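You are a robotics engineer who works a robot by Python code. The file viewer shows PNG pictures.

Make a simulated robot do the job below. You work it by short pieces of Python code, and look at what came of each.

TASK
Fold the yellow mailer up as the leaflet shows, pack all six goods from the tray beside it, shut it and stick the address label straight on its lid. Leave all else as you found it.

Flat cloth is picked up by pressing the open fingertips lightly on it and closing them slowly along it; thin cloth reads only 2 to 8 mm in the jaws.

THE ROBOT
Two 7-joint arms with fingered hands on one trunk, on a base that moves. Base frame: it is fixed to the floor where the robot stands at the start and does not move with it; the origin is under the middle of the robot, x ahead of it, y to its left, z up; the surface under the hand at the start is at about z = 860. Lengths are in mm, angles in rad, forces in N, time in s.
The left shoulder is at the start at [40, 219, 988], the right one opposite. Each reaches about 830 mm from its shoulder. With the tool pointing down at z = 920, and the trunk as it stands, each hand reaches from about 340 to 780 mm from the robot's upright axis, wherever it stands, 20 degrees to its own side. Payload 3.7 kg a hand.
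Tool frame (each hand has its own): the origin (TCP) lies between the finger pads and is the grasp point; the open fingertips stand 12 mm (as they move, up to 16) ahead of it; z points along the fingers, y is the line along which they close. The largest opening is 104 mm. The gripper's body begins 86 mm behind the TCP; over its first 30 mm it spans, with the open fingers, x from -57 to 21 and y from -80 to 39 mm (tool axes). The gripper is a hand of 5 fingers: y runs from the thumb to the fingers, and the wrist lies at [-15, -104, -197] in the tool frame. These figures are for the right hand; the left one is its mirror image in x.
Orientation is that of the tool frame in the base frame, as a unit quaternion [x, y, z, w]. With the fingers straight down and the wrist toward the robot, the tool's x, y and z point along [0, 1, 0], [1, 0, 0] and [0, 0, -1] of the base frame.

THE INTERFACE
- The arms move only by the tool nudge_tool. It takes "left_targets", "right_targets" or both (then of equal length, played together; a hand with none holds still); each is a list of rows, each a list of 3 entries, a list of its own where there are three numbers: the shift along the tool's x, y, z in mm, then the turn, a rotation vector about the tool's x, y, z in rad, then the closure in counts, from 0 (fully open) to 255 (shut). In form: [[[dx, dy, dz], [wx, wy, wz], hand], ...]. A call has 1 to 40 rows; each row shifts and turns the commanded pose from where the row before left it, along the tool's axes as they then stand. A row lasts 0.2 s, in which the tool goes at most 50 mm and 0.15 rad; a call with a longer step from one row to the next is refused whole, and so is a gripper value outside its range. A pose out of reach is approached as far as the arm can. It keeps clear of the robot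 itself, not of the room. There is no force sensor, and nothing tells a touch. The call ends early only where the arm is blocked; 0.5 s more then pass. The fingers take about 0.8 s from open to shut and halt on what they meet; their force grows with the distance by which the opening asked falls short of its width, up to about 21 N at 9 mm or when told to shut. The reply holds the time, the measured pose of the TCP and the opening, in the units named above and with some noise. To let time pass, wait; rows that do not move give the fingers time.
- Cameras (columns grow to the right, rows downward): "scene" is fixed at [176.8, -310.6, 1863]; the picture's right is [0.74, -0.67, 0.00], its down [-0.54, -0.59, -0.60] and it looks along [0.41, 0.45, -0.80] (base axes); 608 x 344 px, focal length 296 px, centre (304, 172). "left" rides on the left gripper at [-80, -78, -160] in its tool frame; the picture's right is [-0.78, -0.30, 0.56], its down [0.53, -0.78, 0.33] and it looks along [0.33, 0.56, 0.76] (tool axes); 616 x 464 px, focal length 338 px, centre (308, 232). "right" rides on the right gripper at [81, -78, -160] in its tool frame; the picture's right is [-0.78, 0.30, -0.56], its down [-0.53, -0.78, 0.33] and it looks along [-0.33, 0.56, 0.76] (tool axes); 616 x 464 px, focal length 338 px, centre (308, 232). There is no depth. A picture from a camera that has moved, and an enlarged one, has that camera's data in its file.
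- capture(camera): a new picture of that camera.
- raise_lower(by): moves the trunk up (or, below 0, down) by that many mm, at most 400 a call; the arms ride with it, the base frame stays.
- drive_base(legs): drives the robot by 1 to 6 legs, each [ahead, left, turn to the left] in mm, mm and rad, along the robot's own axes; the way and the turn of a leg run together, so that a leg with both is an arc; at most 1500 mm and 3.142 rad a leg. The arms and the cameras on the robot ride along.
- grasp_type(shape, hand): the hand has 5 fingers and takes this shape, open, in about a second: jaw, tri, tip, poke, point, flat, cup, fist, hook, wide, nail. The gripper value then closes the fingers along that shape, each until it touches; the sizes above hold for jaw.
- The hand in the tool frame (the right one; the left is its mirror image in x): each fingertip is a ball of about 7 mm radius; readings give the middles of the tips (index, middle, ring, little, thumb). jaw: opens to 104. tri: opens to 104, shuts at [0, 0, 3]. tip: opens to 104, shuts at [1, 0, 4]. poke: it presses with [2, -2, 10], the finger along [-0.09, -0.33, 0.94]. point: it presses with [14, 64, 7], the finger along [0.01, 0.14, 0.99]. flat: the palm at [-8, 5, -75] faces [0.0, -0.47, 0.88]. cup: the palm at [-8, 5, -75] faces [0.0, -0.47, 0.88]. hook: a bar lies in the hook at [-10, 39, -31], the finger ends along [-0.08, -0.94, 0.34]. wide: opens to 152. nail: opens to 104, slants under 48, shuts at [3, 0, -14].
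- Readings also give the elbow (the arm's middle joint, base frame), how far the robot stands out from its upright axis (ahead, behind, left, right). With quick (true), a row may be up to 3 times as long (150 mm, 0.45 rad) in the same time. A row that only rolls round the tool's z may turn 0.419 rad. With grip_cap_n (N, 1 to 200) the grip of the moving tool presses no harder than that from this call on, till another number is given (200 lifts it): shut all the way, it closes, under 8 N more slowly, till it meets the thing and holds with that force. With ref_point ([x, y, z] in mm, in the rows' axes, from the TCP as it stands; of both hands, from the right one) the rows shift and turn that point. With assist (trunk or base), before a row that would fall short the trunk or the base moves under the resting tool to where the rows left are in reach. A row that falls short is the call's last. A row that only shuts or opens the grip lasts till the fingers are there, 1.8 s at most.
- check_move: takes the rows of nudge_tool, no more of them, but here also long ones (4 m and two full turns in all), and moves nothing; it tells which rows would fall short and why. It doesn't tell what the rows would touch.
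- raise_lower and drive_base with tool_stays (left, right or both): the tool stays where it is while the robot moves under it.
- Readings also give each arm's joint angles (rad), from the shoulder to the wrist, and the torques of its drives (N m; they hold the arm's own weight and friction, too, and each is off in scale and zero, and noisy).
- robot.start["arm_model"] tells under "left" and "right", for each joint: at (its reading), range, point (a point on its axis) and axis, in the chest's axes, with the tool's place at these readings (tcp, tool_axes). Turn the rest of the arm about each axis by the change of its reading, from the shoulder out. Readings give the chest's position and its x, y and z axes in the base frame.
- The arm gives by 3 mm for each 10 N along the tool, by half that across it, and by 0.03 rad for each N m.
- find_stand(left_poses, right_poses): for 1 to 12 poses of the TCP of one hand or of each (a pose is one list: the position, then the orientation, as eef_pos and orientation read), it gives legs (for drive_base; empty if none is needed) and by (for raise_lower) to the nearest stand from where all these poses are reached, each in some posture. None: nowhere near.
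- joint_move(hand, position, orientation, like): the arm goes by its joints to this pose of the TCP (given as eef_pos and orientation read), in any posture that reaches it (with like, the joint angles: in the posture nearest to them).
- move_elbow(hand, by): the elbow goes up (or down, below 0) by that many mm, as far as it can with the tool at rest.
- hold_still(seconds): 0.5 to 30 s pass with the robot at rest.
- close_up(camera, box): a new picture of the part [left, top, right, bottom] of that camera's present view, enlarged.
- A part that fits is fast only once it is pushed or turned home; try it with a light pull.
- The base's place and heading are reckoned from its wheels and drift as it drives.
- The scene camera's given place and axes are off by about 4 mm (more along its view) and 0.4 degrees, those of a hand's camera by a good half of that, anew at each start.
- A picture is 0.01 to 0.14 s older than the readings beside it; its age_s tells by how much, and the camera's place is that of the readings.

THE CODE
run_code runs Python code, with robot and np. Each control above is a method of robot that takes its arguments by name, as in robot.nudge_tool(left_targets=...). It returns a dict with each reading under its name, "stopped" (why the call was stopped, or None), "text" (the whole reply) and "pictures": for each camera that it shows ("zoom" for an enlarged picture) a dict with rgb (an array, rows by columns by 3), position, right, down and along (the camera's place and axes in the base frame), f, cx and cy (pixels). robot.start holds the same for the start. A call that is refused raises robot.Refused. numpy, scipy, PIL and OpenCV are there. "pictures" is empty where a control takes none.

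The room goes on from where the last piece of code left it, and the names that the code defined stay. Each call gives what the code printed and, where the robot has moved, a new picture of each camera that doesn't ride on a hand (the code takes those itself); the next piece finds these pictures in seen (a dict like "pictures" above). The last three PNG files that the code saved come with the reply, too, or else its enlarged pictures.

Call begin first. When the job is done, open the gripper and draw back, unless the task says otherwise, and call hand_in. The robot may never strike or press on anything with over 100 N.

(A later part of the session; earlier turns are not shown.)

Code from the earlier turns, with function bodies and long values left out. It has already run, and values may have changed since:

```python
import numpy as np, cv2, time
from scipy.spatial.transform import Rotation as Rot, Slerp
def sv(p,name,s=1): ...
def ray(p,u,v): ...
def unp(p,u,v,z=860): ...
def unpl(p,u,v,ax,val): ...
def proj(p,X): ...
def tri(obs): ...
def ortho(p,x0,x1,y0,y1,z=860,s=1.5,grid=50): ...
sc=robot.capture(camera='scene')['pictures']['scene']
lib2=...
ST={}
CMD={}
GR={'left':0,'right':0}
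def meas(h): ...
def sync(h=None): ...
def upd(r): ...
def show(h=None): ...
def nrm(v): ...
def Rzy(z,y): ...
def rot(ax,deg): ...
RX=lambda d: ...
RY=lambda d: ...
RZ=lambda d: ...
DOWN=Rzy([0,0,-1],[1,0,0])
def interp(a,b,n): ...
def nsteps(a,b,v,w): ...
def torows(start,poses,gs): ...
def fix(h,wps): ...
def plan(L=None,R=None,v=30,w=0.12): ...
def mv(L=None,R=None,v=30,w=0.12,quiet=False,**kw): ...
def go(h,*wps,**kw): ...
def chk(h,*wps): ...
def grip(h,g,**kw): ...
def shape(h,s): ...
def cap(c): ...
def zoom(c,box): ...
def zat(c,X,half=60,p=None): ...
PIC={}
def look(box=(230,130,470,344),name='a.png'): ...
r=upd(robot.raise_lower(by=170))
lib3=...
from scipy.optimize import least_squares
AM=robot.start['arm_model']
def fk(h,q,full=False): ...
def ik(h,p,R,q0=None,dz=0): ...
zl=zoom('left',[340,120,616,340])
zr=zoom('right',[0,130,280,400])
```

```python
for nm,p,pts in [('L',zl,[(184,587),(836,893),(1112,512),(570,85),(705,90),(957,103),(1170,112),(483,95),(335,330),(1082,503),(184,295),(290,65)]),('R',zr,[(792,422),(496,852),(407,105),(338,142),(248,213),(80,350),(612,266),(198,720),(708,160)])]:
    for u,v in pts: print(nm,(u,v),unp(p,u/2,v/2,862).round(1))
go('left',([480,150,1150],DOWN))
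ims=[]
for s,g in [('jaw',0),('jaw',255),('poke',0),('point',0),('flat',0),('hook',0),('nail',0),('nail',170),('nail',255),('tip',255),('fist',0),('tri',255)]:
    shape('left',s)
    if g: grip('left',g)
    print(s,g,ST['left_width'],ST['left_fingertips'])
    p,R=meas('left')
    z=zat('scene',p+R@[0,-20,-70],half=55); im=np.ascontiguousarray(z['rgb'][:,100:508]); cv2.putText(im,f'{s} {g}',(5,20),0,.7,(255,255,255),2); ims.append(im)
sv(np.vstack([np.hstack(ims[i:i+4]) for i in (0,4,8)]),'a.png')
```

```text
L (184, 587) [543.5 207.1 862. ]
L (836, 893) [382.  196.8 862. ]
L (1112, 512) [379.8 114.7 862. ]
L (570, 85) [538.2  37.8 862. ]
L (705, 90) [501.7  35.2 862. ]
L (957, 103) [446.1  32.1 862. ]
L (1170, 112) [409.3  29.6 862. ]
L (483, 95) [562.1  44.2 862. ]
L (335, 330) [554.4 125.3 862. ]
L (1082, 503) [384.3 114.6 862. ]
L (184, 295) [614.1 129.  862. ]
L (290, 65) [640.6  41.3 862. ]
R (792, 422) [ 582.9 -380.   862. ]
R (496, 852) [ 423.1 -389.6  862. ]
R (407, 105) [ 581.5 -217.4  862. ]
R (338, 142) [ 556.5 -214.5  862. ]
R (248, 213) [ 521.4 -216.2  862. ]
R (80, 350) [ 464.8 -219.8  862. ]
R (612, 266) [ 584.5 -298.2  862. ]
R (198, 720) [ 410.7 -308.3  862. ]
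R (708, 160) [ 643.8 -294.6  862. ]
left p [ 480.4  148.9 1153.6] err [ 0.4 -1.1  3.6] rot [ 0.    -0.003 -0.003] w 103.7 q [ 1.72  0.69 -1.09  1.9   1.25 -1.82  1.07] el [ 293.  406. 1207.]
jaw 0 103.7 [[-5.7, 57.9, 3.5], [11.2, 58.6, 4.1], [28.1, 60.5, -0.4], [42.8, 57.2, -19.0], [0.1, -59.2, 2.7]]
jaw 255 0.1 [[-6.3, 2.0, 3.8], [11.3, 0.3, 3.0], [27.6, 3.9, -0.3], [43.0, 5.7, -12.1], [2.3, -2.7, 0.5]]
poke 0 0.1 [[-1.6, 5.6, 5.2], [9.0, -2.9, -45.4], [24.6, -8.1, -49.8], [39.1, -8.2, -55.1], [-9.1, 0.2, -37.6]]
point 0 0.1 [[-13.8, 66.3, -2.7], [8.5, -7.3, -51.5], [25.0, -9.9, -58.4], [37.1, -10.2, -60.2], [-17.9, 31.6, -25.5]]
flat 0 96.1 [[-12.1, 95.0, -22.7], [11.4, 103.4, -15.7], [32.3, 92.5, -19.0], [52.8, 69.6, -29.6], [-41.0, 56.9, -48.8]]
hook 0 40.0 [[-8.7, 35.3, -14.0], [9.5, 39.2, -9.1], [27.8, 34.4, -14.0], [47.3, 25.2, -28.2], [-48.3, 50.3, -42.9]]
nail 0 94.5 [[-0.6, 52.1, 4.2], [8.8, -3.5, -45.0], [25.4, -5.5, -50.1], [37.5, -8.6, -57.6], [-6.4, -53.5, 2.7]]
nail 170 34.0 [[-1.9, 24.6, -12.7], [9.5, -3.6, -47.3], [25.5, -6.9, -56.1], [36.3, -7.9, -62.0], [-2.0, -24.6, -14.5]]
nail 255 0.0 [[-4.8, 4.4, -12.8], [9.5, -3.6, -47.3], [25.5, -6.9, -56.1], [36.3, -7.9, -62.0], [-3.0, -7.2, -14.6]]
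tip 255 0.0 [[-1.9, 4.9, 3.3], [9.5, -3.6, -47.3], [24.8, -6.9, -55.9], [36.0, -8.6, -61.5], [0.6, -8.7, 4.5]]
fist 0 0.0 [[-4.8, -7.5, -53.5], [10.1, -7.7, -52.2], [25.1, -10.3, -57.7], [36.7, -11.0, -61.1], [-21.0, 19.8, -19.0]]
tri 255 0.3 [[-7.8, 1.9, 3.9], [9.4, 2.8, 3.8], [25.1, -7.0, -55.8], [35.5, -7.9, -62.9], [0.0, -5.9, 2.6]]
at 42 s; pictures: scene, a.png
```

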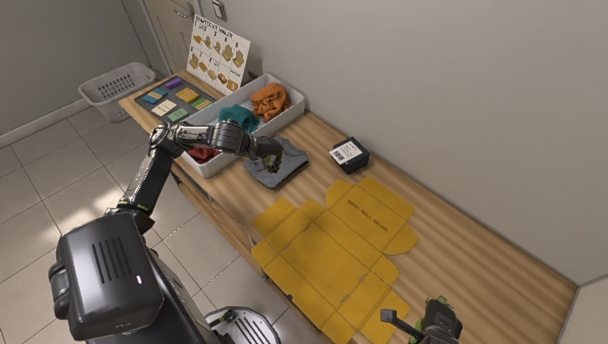

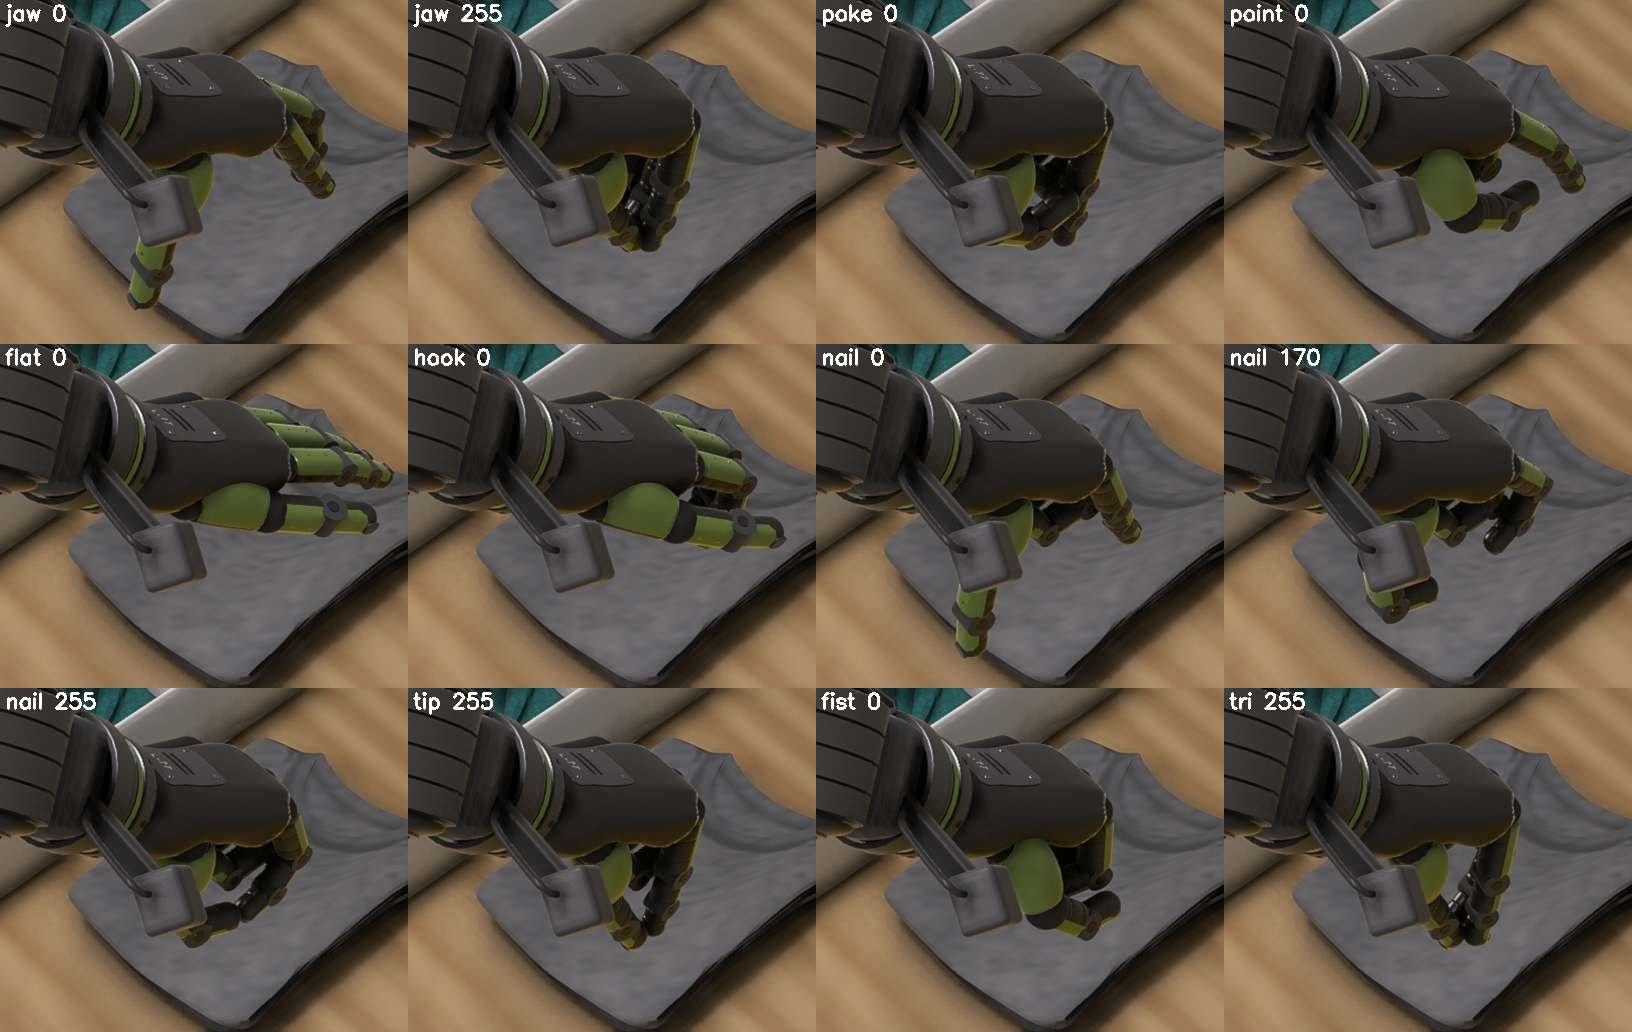

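```python
def planeview(p,O,A,B,a0,a1,b0,b1,s=2.5,grid=20):
    W=int((a1-a0)*s);H=int((b1-b0)*s)
    aa=a0+(np.arange(W)+.5)/s;bb=b0+(np.arange(H)+.5)/s
    Aa,Bb=np.meshgrid(aa,bb);P=np.array(O)+Aa[...,None]*np.array(A)+Bb[...,None]*np.array(B)
    uv=proj(p,P).astype(np.float32)
    im=cv2.remap(np.ascontiguousarray(p['rgb'].astype(np.uint8)),uv[...,0]-.5,uv[...,1]-.5,cv2.INTER_CUBIC)
    if grid:
        ov=im.copy()
        for a in range(int(np.ceil(a0/grid))*grid,int(a1)+1,grid):
            c=int((a-a0)*s);cv2.line(ov,(c,0),(c,H),(0,255,255),1)
        for b in range(int(np.ceil(b0/grid))*grid,int(b1)+1,grid):
            c=int((b-b0)*s);cv2.line(ov,(0,c),(W,c),(0,255,255),1)
        im=cv2.addWeighted(ov,.25,im,.75,0)
        for a in range(int(np.ceil(a0/grid))*grid,int(a1)+1,grid): cv2.putText(im,str(a),(int((a-a0)*s)+1,10),0,.35,(255,255,255),1)
        for b in range(int(np.ceil(b0/grid))*grid,int(b1)+1,grid): cv2.putText(im,str(b),(1,int((b-b0)*s)-2),0,.35,(255,255,255),1)
    return im
P=np.array([520,100,1250.]);xa=nrm(P-np.array(sc['position']))
zz=np.array([1,-0.6,-0.3]);zz=nrm(zz-xa*(zz@xa));Rl=np.stack([xa,np.cross(zz,xa),zz],1)
print(chk('left',(P,Rl)))
go('left',(P,Rl))
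ims=[]
for s,g in [('jaw',0),('jaw',255),('poke',0),('point',0),('flat',0),('hook',0),('nail',0),('nail',150),('nail',255)]:
    shape('left',s)
    if g: grip('left',g)
    p,R=meas('left')
    z=zat('scene',p+R@[0,0,-60],half=75); im=planeview(z,p,R[:,1],R[:,2],-110,120,-150,30,s=2.3); cv2.putText(im,f'{s} {g}',(50,400),0,.7,(255,255,255),2); ims.append(im)
sv(np.vstack([np.hstack(ims[i:i+3]) for i in (0,3,6)]),'a.png')
```

```text
every row is in reach
left fingertips at the last pose, as now bent (base frame): [[519.0, 94.0, 1259.0], [526.0, 103.0, 1247.0], [483.0, 146.0, 1230.0], [483.0, 155.0, 1222.0], [517.0, 94.0, 1248.0]]
left p [ 518.    98.7 1252.3] err [-2.  -1.3  2.3] rot [ 0.006 -0.007 -0.001] w 0.3 q [ 0.98  0.76 -0.79  2.31 -0.25 -1.    2.11] el [ 245.  428. 1037.]
at 65 s; pictures: scene, a.png
```

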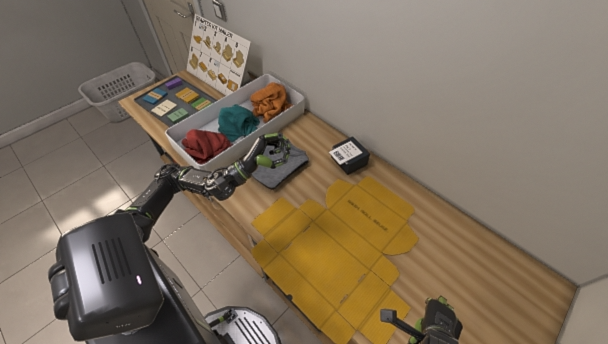

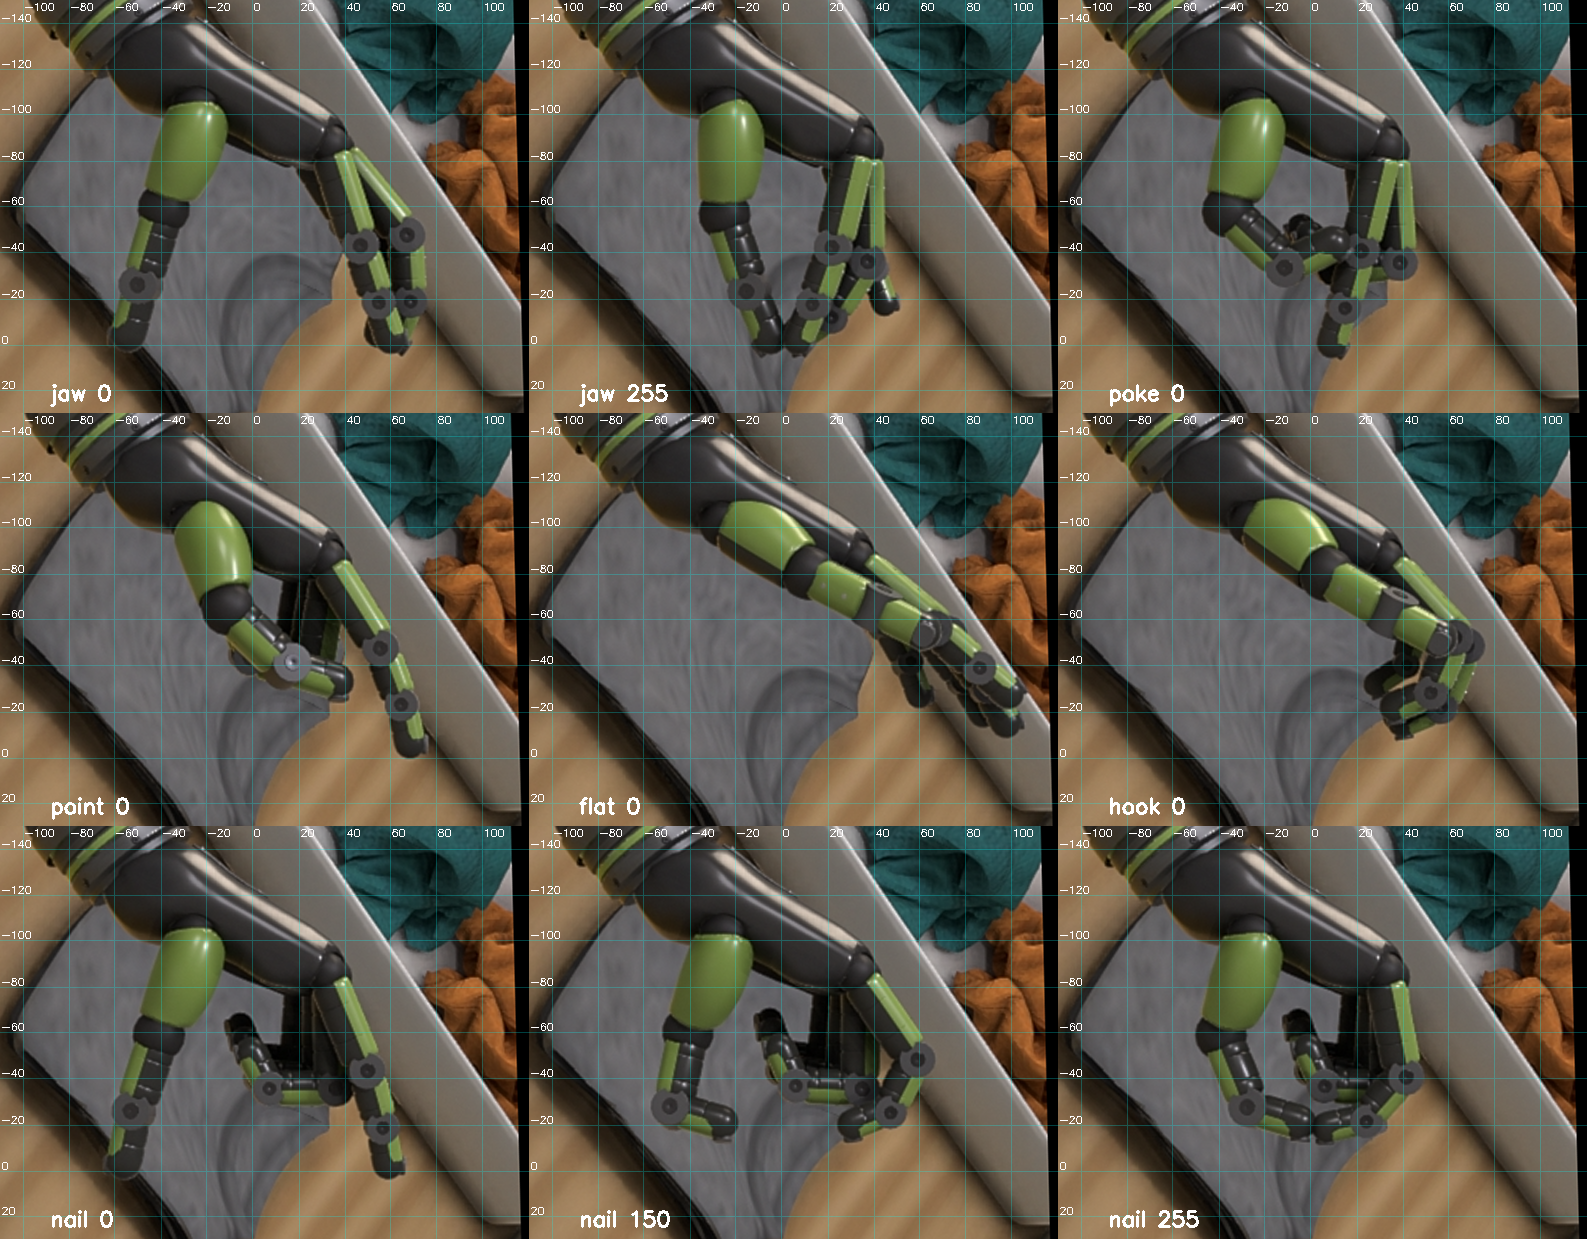

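```python
shape('left','jaw')
go('left',([450,230,1080],RZ(-20)@DOWN))
print('base front', unp(seen['scene'],278,338,250), unp(seen['scene'],255,310,250))
r_=upd(robot.drive_base(legs=[[0,-121,0],[0,0,0.062]])); print(ST['robot x, y, heading'],ST['stands out']); sync()
YAW=3.5; B0=np.array([483,-92,860.]); BR=RZ(YAW)
def bp(x,y,z=0): return B0+BR@np.array([x,y,z],float)
def bR(R): return BR@R
def tob(P): return BR.T@(np.array(P)-B0)
mv(L=[(bp(10,250,260),bR(RZ(-15)@RY(10)@DOWN))],R=[(bp(10,-250,260),bR(RZ(15)@RY(10)@DOWN))])
look()
def bview(p,x0=-180,x1=420,y0=-310,y1=310,z=2,s=1.6,grid=20): # picture: right=-y, down=-x; labels are -y and -x
    return planeview(p,bp(0,0,z),-BR[:,1],-BR[:,0],-y1,-y0,-x1,-x0,s=s,grid=grid)
sv(np.hstack([bview(PIC['l'],y0=-50,s=2),bview(PIC['r'],y1=50,s=2)]),'b.png')
```

```text
left p [ 447.   231.6 1082.7] err [-3.   1.6  2.7] rot [ 0.007 -0.007 -0.002] w 98.5 q [ 1.58  1.14 -1.13  2.1   1.42 -1.42  0.61] el [ 189.  499. 1170.]
base front [234.576 -62.413 250.   ] [227.878 112.172 250.   ]
[1.4, -121.5, 0.06] [557.0, 347.0, 569.0, 593.0]
left p [ 478.9  157.3 1119.4] err [ 1.2 -0.8 -0.6] rot [-0.    -0.001  0.002] w 98.5 q [ 1.7   0.92 -1.16  1.71  1.48 -1.66  0.52] el [ 216.  354. 1195.]
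right p [ 509.1 -339.5 1118.9] err [ 0.9  1.4 -1.1] rot [ 0.001 -0.001  0.001] w 103.7 q [ 1.64  0.91 -1.08  1.71 -1.7   1.7  -2.64] el [ 273. -563. 1180.]
at 74 s; pictures: scene, h.png, a.png, b.png
```

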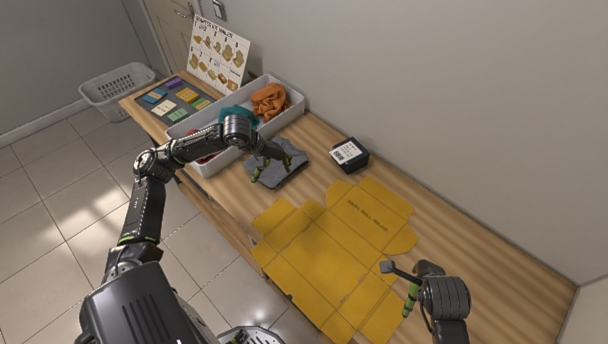

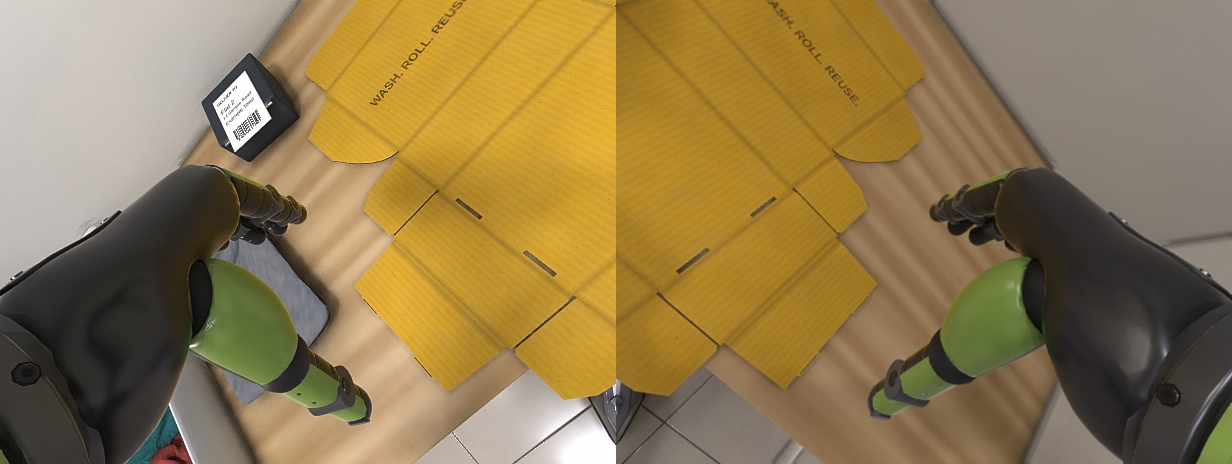

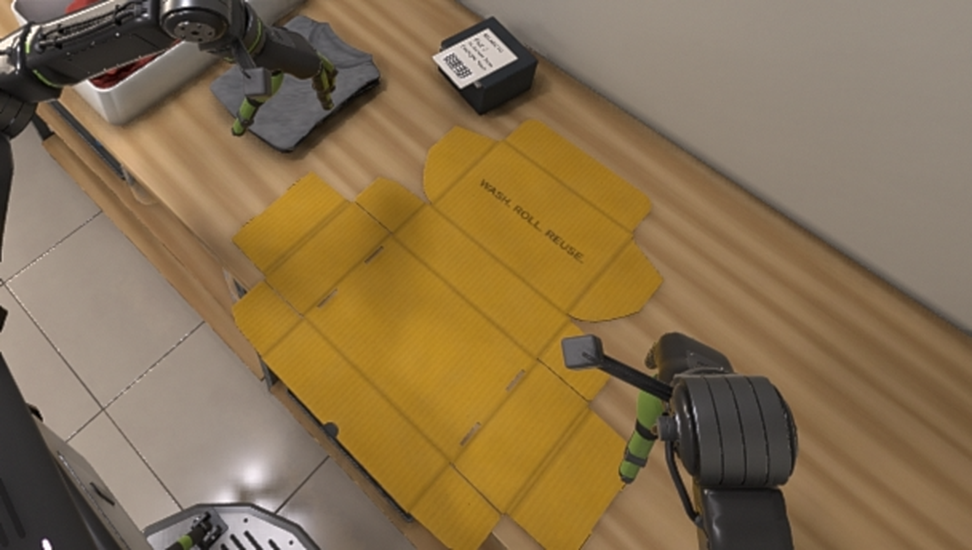

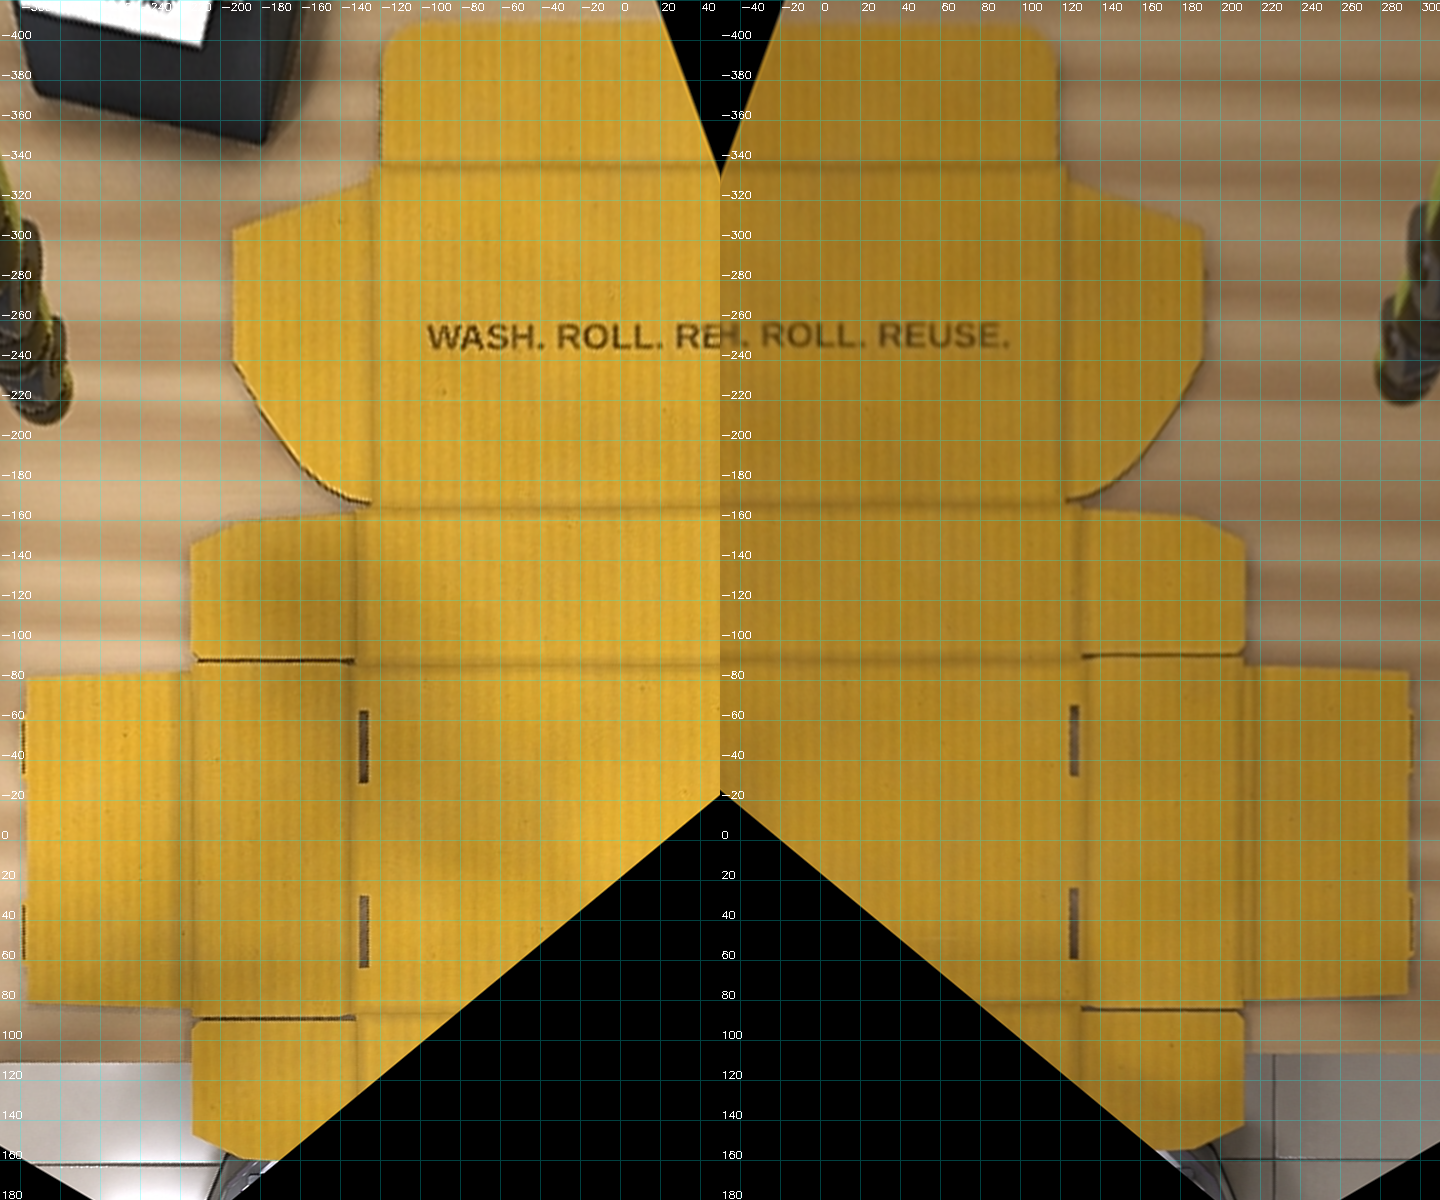

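```python
B0=bp(2,1,0)
def ori(yaw,pitch=0,roll=0): return BR@RZ(yaw)@RY(-pitch)@RX(roll)@DOWN
def tips(h):
    p,R=meas(h); return np.array([tob(p+R@np.array(t)) for t in ST[h+'_fingertips']])
def at(off,b,R,g=None): return (bp(*b)-R@np.array(off,float),R,g)
def mir(o): return np.array([-o[0],o[1],o[2]])
POKE={'left':np.array([-1.6,5.6,5.2])};POKE['right']=mir(POKE['left'])
POINT={'left':np.array([-13.8,66.3,-2.7])};POINT['right']=mir(POINT['left'])
shape('left','poke');shape('right','point');print(ST['left_fingertips'],ST['right_fingertips'])
RL=ori(-60,15)
go('left',at(POKE['left'],(10,60,120),RL),at(POKE['left'],(10,60,25),RL))
for z in [16,13,11,9,7,5,3]:
    go('left',at(POKE['left'],(10,60,z),RL),quiet=True)
    print(z,(meas('left')[0]-CMD['left'][0]).round(1),tips('left')[0].round(1),ST['left_fingertips'][0],ST['left_joint torques'])
RR=ori(45,45)
print(chk('right',at(POINT['right'],(-200,-80,100),RR),at(POINT['right'],(-190,-60,-20),RR),at(POINT['right'],(-150,-30,-20),RR)))
```

```text
[[-2.3, 1.0, 2.8], [9.2, -4.3, -46.5], [24.6, -8.0, -54.7], [37.5, -7.6, -62.2], [-6.9, -3.9, -40.9]] [[14.0, 62.9, 1.3], [-9.2, -7.2, -54.2], [-25.4, -9.8, -59.3], [-38.2, -9.4, -60.8], [18.4, 33.4, -26.1]]
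left p [489.5 -22.8 890.6] err [0.6 1.1 2. ] rot [ 0.001 -0.003 -0.001] w 0.0 q [ 1.06  0.81 -1.25  1.84  1.32 -0.7  -0.13] el [ 218.  331. 1051.]
16 [ 0.6 -0.1  2.5] [ 7.5 63.9 19.7] [-2.3, 1.0, 2.8] [13.05, 1.72, 7.89, 3.59, 0.26, 1.23, -0.16]
13 [-0.1 -0.6  2.1] [ 6.8 63.4 16.2] [-2.3, 1.0, 2.8] [12.15, 1.34, 7.92, 3.59, 0.05, 1.35, -0.11]
11 [-0.2  1.2  0.7] [ 6.8 65.2 12.9] [-2.3, 1.0, 2.8] [12.38, 1.19, 7.83, 3.16, 0.22, 1.46, -0.18]
9 [0.6 0.6 1.8] [ 7.5 64.6 12. ] [-2.3, 1.0, 2.8] [12.32, 0.94, 7.51, 3.0, 0.22, 1.48, -0.15]
7 [-0.4  0.3  1.3] [ 6.  65.8  9.7] [-2.0, -0.4, 2.2] [10.87, 1.36, 7.01, 2.45, -0.07, 0.88, -0.21]
5 [ 0.8 -0.9  3.5] [ 7.3 63.7  9.5] [-2.3, 0.2, 2.7] [10.58, 1.96, 5.7, 1.85, -0.12, 0.31, -0.26]
3 [ 1.1 -1.2  5.4] [ 6.7 63.9  9.2] [-2.8, -0.7, 2.7] [8.8, 1.79, 4.46, 0.99, -0.32, -0.16, -0.32]
right hand would fall short: row 1, 2, 3 (row 1: joint 4 at its end (1 is at the shoulder); short by 173.0 mm and 0.559 rad; another posture of the arm reaches the last pose; with assist the robot looks for a place from which the rows are in reach)
right fingertips at the last pose, as now bent (base frame): [[336.0, -130.0, 831.0], [294.0, -212.0, 825.0], [302.0, -227.0, 828.0], [310.0, -237.0, 831.0], [306.0, -158.0, 831.0]]
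at 84 s; pictures: scene
```

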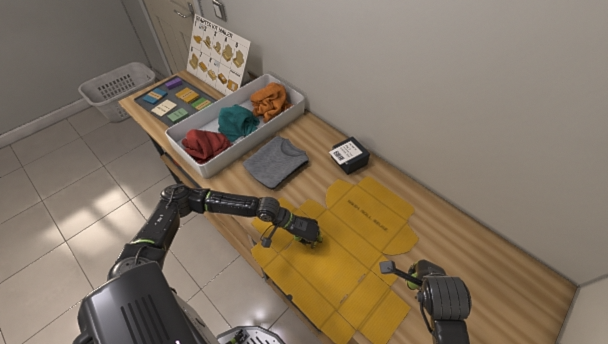

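```python
POKE={'left':np.array([-2.3,1.0,2.8])};POKE['right']=mir(POKE['left'])
POINT={'right':np.array([14,63,1.])};POINT['left']=mir(POINT['right'])
go('left',at(POKE['left'],(10,60,100),RL))
def drive(*legs,**kw):
    r=upd(robot.drive_base(legs=[list(map(float,l)) for l in legs],**kw));print('base',ST['robot x, y, heading']);sync();return r
drive([-100,0,0])
for yaw,pit in [(45,45),(30,40),(60,40),(45,30)]:
    RR=ori(yaw,pit)
    print(yaw,pit,chk('right',at(POINT['right'],(-200,-80,100),RR),at(POINT['right'],(-190,-60,-20),RR),at(POINT['right'],(-150,-30,-20),RR))[:300])
print(chk('left',at(POKE['left'],(10,60,3),RL)))
```

```text
left p [490.3 -25.7 962.7] err [-1.9  2.   0.3] rot [-0.001 -0.003  0.001] w 0.0 q [ 1.18  0.81 -1.17  1.88  1.39 -0.84 -0.06] el [ 231.  333. 1082.]
base [-97.4, -125.2, 0.058]
45 45 every row is in reach
right fingertips at the last pose, as now bent (base frame): [[335.0, -132.0, 837.0], [293.0, -214.0, 830.0], [301.0, -229.0, 833.0], [309.0, -239.0, 837.0], [305.0, -160.0, 837.0]]
30 40 right hand would fall short: row 1, 2, 3 (row 1: joint 4 at its end (1 is at the shoulder); short by 115.0 mm and 0.367 rad; another posture of the arm reaches the last pose; with assist the robot looks for a place from which the rows are in reach)
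right fingertips at the last pose, as now bent (bas
60 40 every row is in reach
right fingertips at the last pose, as now bent (base frame): [[336.0, -132.0, 837.0], [316.0, -223.0, 838.0], [328.0, -235.0, 842.0], [338.0, -242.0, 845.0], [314.0, -167.0, 840.0]]
45 30 every row is in reach
right fingertips at the last pose, as now bent (base frame): [[335.0, -132.0, 837.0], [294.0, -214.0, 854.0], [303.0, -228.0, 859.0], [311.0, -236.0, 863.0], [306.0, -159.0, 848.0]]
every row is in reach
left fingertips at the last pose, as now bent (base frame): [[491.0, -31.0, 863.0], [491.0, -10.0, 910.0], [501.0, 3.0, 917.0], [510.0, 12.0, 923.0], [480.0, -20.0, 904.0]]
at 87 s; pictures: scene
```

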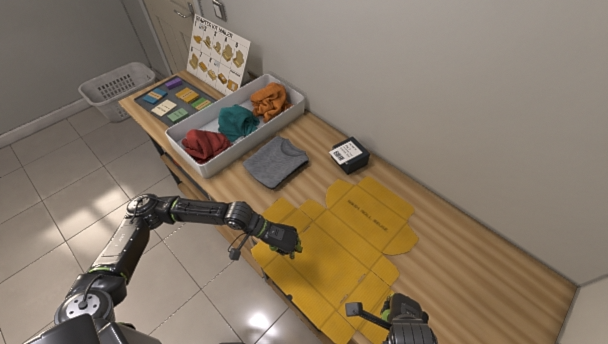

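```python
lib4=r'''
A=dict(f=0,b=0,lid=0,tuck=0,eFL=0,eFR=0,eBL=0,eBR=0,dL=0,dR=0,sL=0,sR=0,pL=0,pR=0,iL=0,iR=0)
def hinge(pt,ax,deg):
    R=rot(ax,deg);T=np.eye(4);T[:3,:3]=R;T[:3,3]=np.array(pt)-R@np.array(pt);return T
def frames(A):
    T={'base':np.eye(4)};z=1.5
    T['f']=hinge([-86.5,0,z],[0,1,0],A['f']);T['b']=hinge([86.5,0,z],[0,-1,0],A['b'])
    T['lid']=T['b']@hinge([165.5,0,z],[0,-1,0],A['lid']);T['tuck']=T['lid']@hinge([335,0,z],[0,-1,0],A['tuck'])
    for S,s in (('L',1),('R',-1)):
        T['eF'+S]=T['f']@hinge([0,131*s,z],[s,0,0],A['eF'+S]);T['eB'+S]=T['b']@hinge([0,131*s,z],[s,0,0],A['eB'+S])
        T['d'+S]=T['lid']@hinge([0,123.5*s,z],[s,0,0],A['d'+S])
        T['s'+S]=hinge([0,133.5*s,z],[s,0,0],A['s'+S]);T['p'+S]=T['s'+S]@hinge([0,212.5*s,z],[s,0,0],A['p'+S]);T['i'+S]=T['p'+S]@hinge([0,219.5*s,z],[s,0,0],A['i'+S])
    return T
POLY={'base':[(-86.5,-133.5),(86.5,-133.5),(86.5,133.5),(-86.5,133.5)],'f':[(-86.5,-131),(-86.5,131),(-164.5,131),(-164.5,-131)],'b':[(86.5,-131),(86.5,131),(165.5,131),(165.5,-131)],
'lid':[(165.5,-123.5),(165.5,123.5),(335,123.5),(335,-123.5)],'tuck':[(335,-119),(335,119),(392,119),(406,103),(406,-103),(392,-119),]}
for S,s in (('L',1),('R',-1)):
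    m=lambda L:[(x,y*s) for x,y in L]
    POLY['eF'+S]=m([(-89,131),(-90,212),(-147,212),(-158,188),(-162,131)]);POLY['eB'+S]=m([(89,131),(90,212),(147,212),(158,188),(163,131)])
    POLY['d'+S]=m([(168,123.5),(173,143),(187,161),(238,192),(303,192),(328,123.5)])
    POLY['s'+S]=m([(-87.5,133.5),(87.5,133.5),(87.5,212.5),(-87.5,212.5)]);POLY['p'+S]=m([(-84,212.5),(84,212.5),(84,219.5),(-84,219.5)]);POLY['i'+S]=m([(-84,219.5),(84,219.5),(81,296),(-81,296)])
def ppt(k,x,y,dz=0,AA=None): return (frames(AA or A)[k]@np.array([x,y,1.5+dz,1]))[:3]
def wire(p,AA=None,s=1,col=(255,0,0),only=None):
    im=cv2.resize(np.ascontiguousarray(p['rgb'].astype(np.uint8)),None,fx=s,fy=s,interpolation=cv2.INTER_CUBIC);T=frames(AA or A)
    for k,pl in POLY.items():
        if only and k not in only: continue
        P=np.array([bp(*(T[k]@[x,y,1.5,1])[:3]) for x,y in pl])
        for a,b in zip(P,np.roll(P,-1,0)):
            Q=a+(b-a)*np.linspace(0,1,14)[:,None];ok=(Q-p['position'])@p['along']>20
            for q in proj(p,Q[ok])*s:
                if abs(q).max()<5000: cv2.circle(im,(int(q[0]),int(q[1])),1,col,-1)
    return im
def look(box=(230,140,450,344),w=True):
    PIC['l']=cap('left');PIC['r']=cap('right');PIC['z']=zoom('scene',box)
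    if 'scfix' in globals(): PIC['z']=scfix(PIC['z'])
    redraw(w)
def redraw(w=True):
    f=(lambda p,s:wire(p,s=s)) if w else (lambda p,s:cv2.resize(p['rgb'],None,fx=s,fy=s,interpolation=cv2.INTER_CUBIC))
    sv(np.hstack([f(PIC['l'],1.25),f(PIC['r'],1.25)]),'h.png');sv(f(PIC['z'],1.8),'a.png')
'''
open('lib4.py','w').write(lib4); exec(lib4)
go('left',at(POKE['left'],(20,60,20),RL),at(POKE['left'],(20,60,3),RL))
RR=ori(55,35)
go('right',at(POINT['right'],(-200,-100,100),RR),at(POINT['right'],(-190,-70,-22),RR))
go('right',at(POINT['right'],(-150,-35,-22),RR),v=15)
print(tips('right'))
look()
```

```text
left p [502.5 -27.5 872.2] err [ 0.3 -0.4  6.8] rot [-0.009 -0.006 -0.001] w 0.0 q [ 1.09  0.52 -1.14  1.26  1.59 -0.78 -0.6 ] el [ 174.  253. 1037.]
right p [ 283.4 -226.1  802.2] err [-0.8 -1.9 -0.5] rot [-0.002 -0.003  0.003] w 0.1 q [ 0.41  1.14 -1.17  2.04 -2.5  -0.07 -2.94] el [  36. -617. 1027.]
right p [ 322.1 -189.2  801.5] err [ 0.1 -2.4 -1.2] rot [ 0.003 -0.005 -0.01 ] w 0.1 q [ 0.52  1.   -1.2   1.95 -2.5   0.01 -2.92] el [  68. -594. 1000.]
[[-150.878  -39.833  -25.63 ]
 [-183.992 -125.416  -16.679]
 [-174.417 -138.308  -12.642]
 [-166.145 -147.872   -9.806]
 [-178.065  -69.887  -18.611]]
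at 94 s; pictures: scene, h.png, a.png
```

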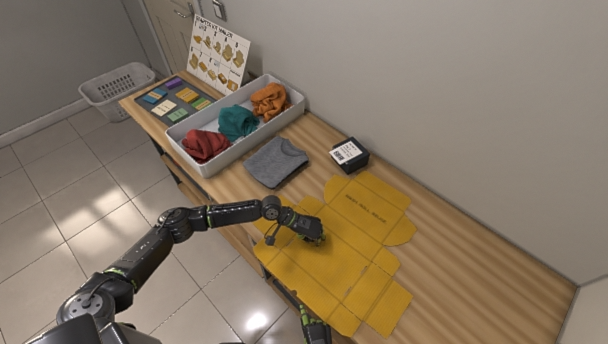

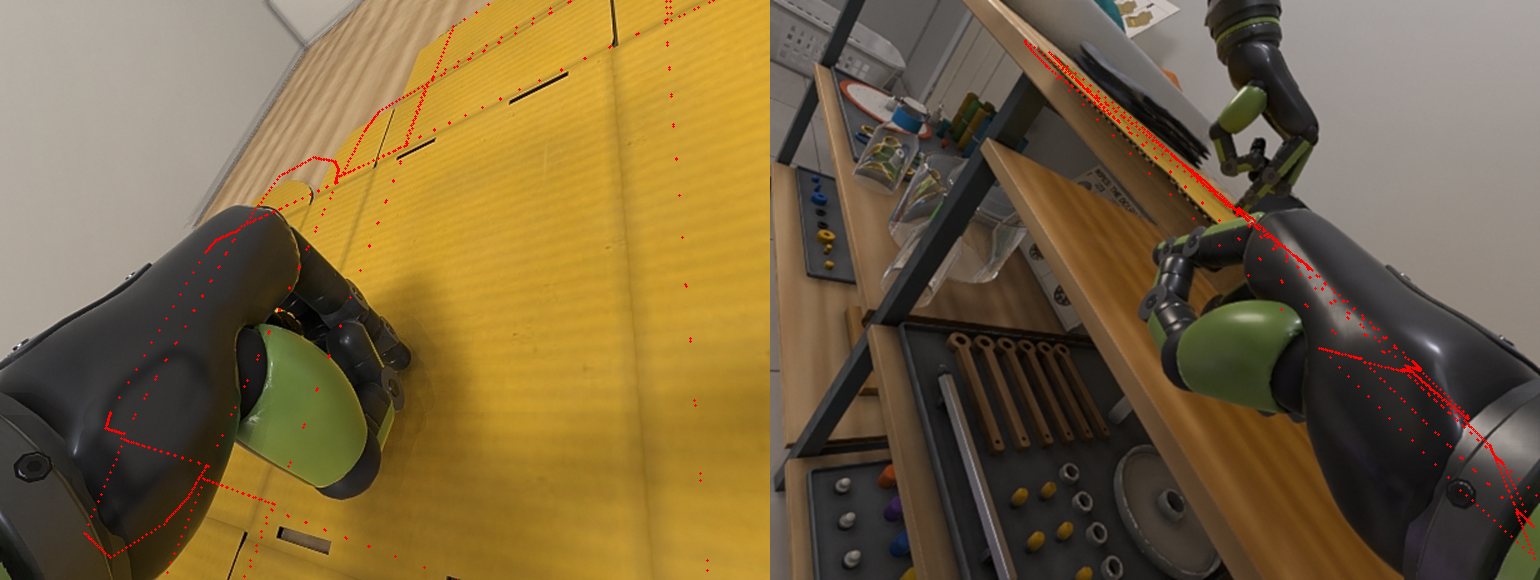

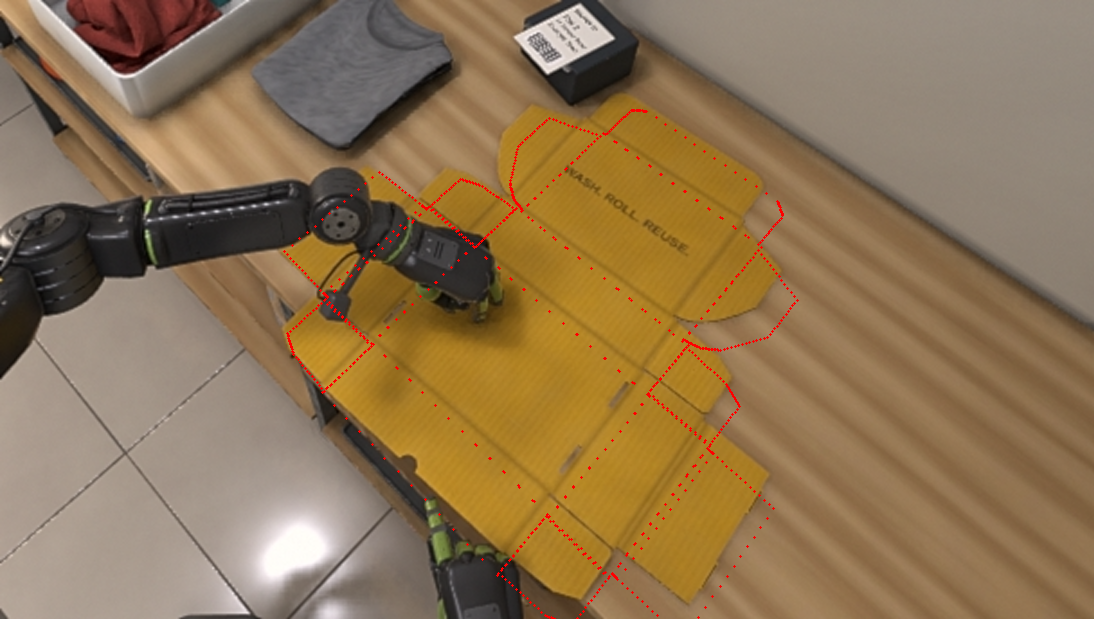

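```python
app=[((308,678),(46,127.5)),((319,827),(-46,127.5)),((716,656),(46,-127.5)),((725,801),(-46,-127.5)),((182,273),(303,192)),((795,238),(303,-192)),((36,646),(81,296)),((56,899),(-81,296)),((982,584),(81,-296)),((323,1015),(-164.5,131))]
uv=np.array([proj(sc,[940-r/1.6,240-c/1.6,862]) for (c,r),_ in app]);XW=np.array([bp(x,y,2) for _,(x,y) in app])
def applyfix(p,x):
    R=Rot.from_rotvec(x[:3]).as_matrix();q=dict(p)
    for k in('right','down','along'): q[k]=R@np.array(p[k])
    q['position']=np.array(p['position'])+x[3:];return q
s=least_squares(lambda x:np.r_[(proj(applyfix(sc,x),XW)-uv).ravel()/0.3,x[:3]/0.007,x[3:]/4],np.zeros(6));SCX=s.x;print(SCX,s.fun[:20].round(1))
def scfix(p): return applyfix(p,SCX)
PIC['z']=scfix(PIC['z'])
def setbox(x):
    global B0,BR,YAW
    B0=np.array([x[0],x[1],860.]);YAW=x[2];BR=RZ(YAW)
def fit(obs,free=(),pose=True):
    # obs: (pic,u,v,panel,x,y)
    x0=np.r_[B0[:2],YAW,[A[k] for k in free]]
    def f(x):
        if pose: setbox(x[:3])
        for k,v in zip(free,x[3:]): A[k]=v
        return np.r_[np.concatenate([proj(p,bp(*ppt(k,a,b)))-[u,v] for p,u,v,k,a,b in obs]),(x-x0)*1e-3]
    s=least_squares(f,x0);r=f(s.x);print('fit',B0[:2].round(1),round(YAW,2),{k:round(A[k],1) for k in free},'res',r[:2*len(obs)].round(1))
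z=PIC['z'];k=1/1.8
fit([(z,620*k,394*k,'base',46,-127.5),(z,571*k,459*k,'base',-46,-127.5),(z,769*k,473*k,'iR',81,-296),(z,690*k,602*k,'iR',-81,-296),(z,533*k,104*k,'dL',303,192),(z,781*k,272*k,'dR',303,-192),
 (PIC['l'],539/1.25,88/1.25,'base',-46,-127.5),(PIC['l'],416/1.25,149/1.25,'base',46,-127.5),(PIC['l'],303/1.25,541/1.25,'base',-46,127.5)])
lib5=r'''
SH={'left':'poke','right':'point'}
def seg(a,b,r,n=4,r2=None):
    a=np.array(a,float);b=np.array(b,float);r2=r if r2 is None else r2
    return [np.r_[a+(b-a)*t,r+(r2-r)*t] for t in np.linspace(0,1,n)]
def two(a,c,l1,l2,bul):
    a=np.array(a,float);c=np.array(c,float);d=np.linalg.norm(c-a);u=(c-a)/d
    if d>=l1+l2: return a+u*d*l1/(l1+l2)
    s=(l1*l1-l2*l2+d*d)/(2*d);n=np.cross(u,[1,0,0])*bul;return a+u*s+nrm(n)*np.sqrt(max(l1*l1-s*s,0))
def handsph(h,tp=None):
    tp=np.array(ST[h+'_fingertips'] if tp is None else tp,float).copy()
    if h=='left': tp[:,0]*=-1
    S=[];N=[]
    def add(n,L): S.extend(L);N.extend([n]*len(L))
    M=[(9,33,-84),(-9,35,-82),(-27,32,-84),(-44,26,-86)]
    for i,m in enumerate(M):
        add('palm',seg(m,(m[0]*.6-6,-50,-124),10,6,20))
        d=np.linalg.norm(tp[i]-m);l1=47 if i<3 else 42;l2=np.interp(d,[40,70,92],[38,44,47])
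        pip=two(m,tp[i],l1,l2,1);dip=two(pip,tp[i],28,20,1)
        add('f%d'%i,seg(m,pip,9,5,8.5)+seg(pip,dip,8.5,3,7.5)+seg(dip,tp[i],7.5,3,7))
    c=np.array([8,-24,-103.]);d=np.linalg.norm(tp[4]-c)
    mp=two(c,tp[4],52,np.interp(d,[60,110],[52,62]),-1);ip=two(mp,tp[4],35,28,-1)
    add('thumb',seg(c,mp,14,4,12)+seg(mp,ip,9,4,8.5)+seg(ip,tp[4],8.5,3,7))
    add('wrist',seg((-15,-62,-141),(-15,-104,-197),30,4,42))
    add('cam',seg((81,-80,-163),(88,-90,-177),20,2)+seg((70,-85,-172),(10,-80,-160),7,4))
    S=np.array(S)
    if h=='left': S[:,0]*=-1
    return S,np.array(N)
def pdist(P,k,T):
    Q=(P-T[:3,3])@T[:3,:3];pl=np.array(POLY[k],float);q=Q[:,:2];a=pl;b=np.roll(pl,-1,0);e=b-a
    w=q[:,None]-a;t=np.clip((w*e).sum(-1)/(e*e).sum(-1),0,1);d=np.linalg.norm(w-t[...,None]*e,axis=-1).min(1)
    cr=e[:,0]*w[...,1]-e[:,1]*w[...,0];ins=(cr>=0).all(1)|(cr<=0).all(1);d[ins]=0
    return np.hypot(d,Q[:,2]-1.5)-1
TEDGE=[np.array([372.,-99]),RZ(3.5)[:2,0]]
def clear(h,pose,AA=None,tp=None,thr=8,other=None):
    S,N=handsph(h,tp);W=pose[0]+S[:,:3]@pose[1].T;P=(W-B0)@BR;T=frames(AA or A);out=[]
    for k in POLY:
        d=pdist(P,k,T[k])-S[:,3];i=d.argmin()
        if d[i]<thr: out.append(f'{k}:{N[i]}{d[i]:.0f}')
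    dx=np.maximum(0,-(W[:,:2]-TEDGE[0])@TEDGE[1]);dz=np.maximum(W[:,2]-860,np.minimum(0,W[:,2]-860)*0);d=np.where(dx>0,np.hypot(dx,dz),W[:,2]-860)-S[:,3];i=d.argmin()
    if d[i]<thr: out.append(f'table:{N[i]}{d[i]:.0f}')
    o='left' if h=='right' else 'right';op=other or CMD[o];S2,N2=handsph(o);W2=op[0]+S2[:,:3]@op[1].T
    D=np.linalg.norm(W[:,None]-W2,axis=-1)-S[:,3][:,None]-S2[:,3];i,j=np.unravel_index(D.argmin(),D.shape)
    if D[i,j]<25: out.append(f'hand:{N[i]}-{N2[j]}{D[i,j]:.0f}')
    return ' '.join(out)
def drawhand(im,p,h,s=1,pose=None):
    S,N=handsph(h);pose=pose or meas(h);W=pose[0]+S[:,:3]@pose[1].T
    for w,r in zip(W,S[:,3]):
        d=(w-p['position'])@p['along']
        if d>30: q=proj(p,w)*s;cv2.circle(im,(int(q[0]),int(q[1])),int(r*p['f']*s/d),(0,255,255),1)
    return im
'''
open('lib5.py','w').write(lib5); exec(lib5)
redraw(); sv(drawhand(drawhand(wire(PIC['z'],s=1.8),PIC['z'],'left',1.8),PIC['z'],'right',1.8),'a.png')
sv(drawhand(wire(PIC['r'],s=2),PIC['r'],'left',2),'b.png')
print(clear('right',meas('right')),'|',clear('left',meas('left')))
```

```text
[-0.003 -0.003 -0.001  4.186 -3.852  0.463] [-0.2  1.2  0.  -0.4  0.8 -0.1  0.1  0.6 -1.4  0.8 -1.   0.2  2.5 -1.5 -1.2 -1.4  0.4 -0.6  0.1  1.1]
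fit [543.6 -80.8] -4.04 {} res [  8.1  -1.9   2.2  -8.9   3.   12.4 -12.1   1.5  36.1  -3.1  24.1  15.6 -23.   19.   -9.9   1.   35.   11.6]
 | base:f00 table:f03
at 94 s; pictures: h.png, a.png, b.png
```

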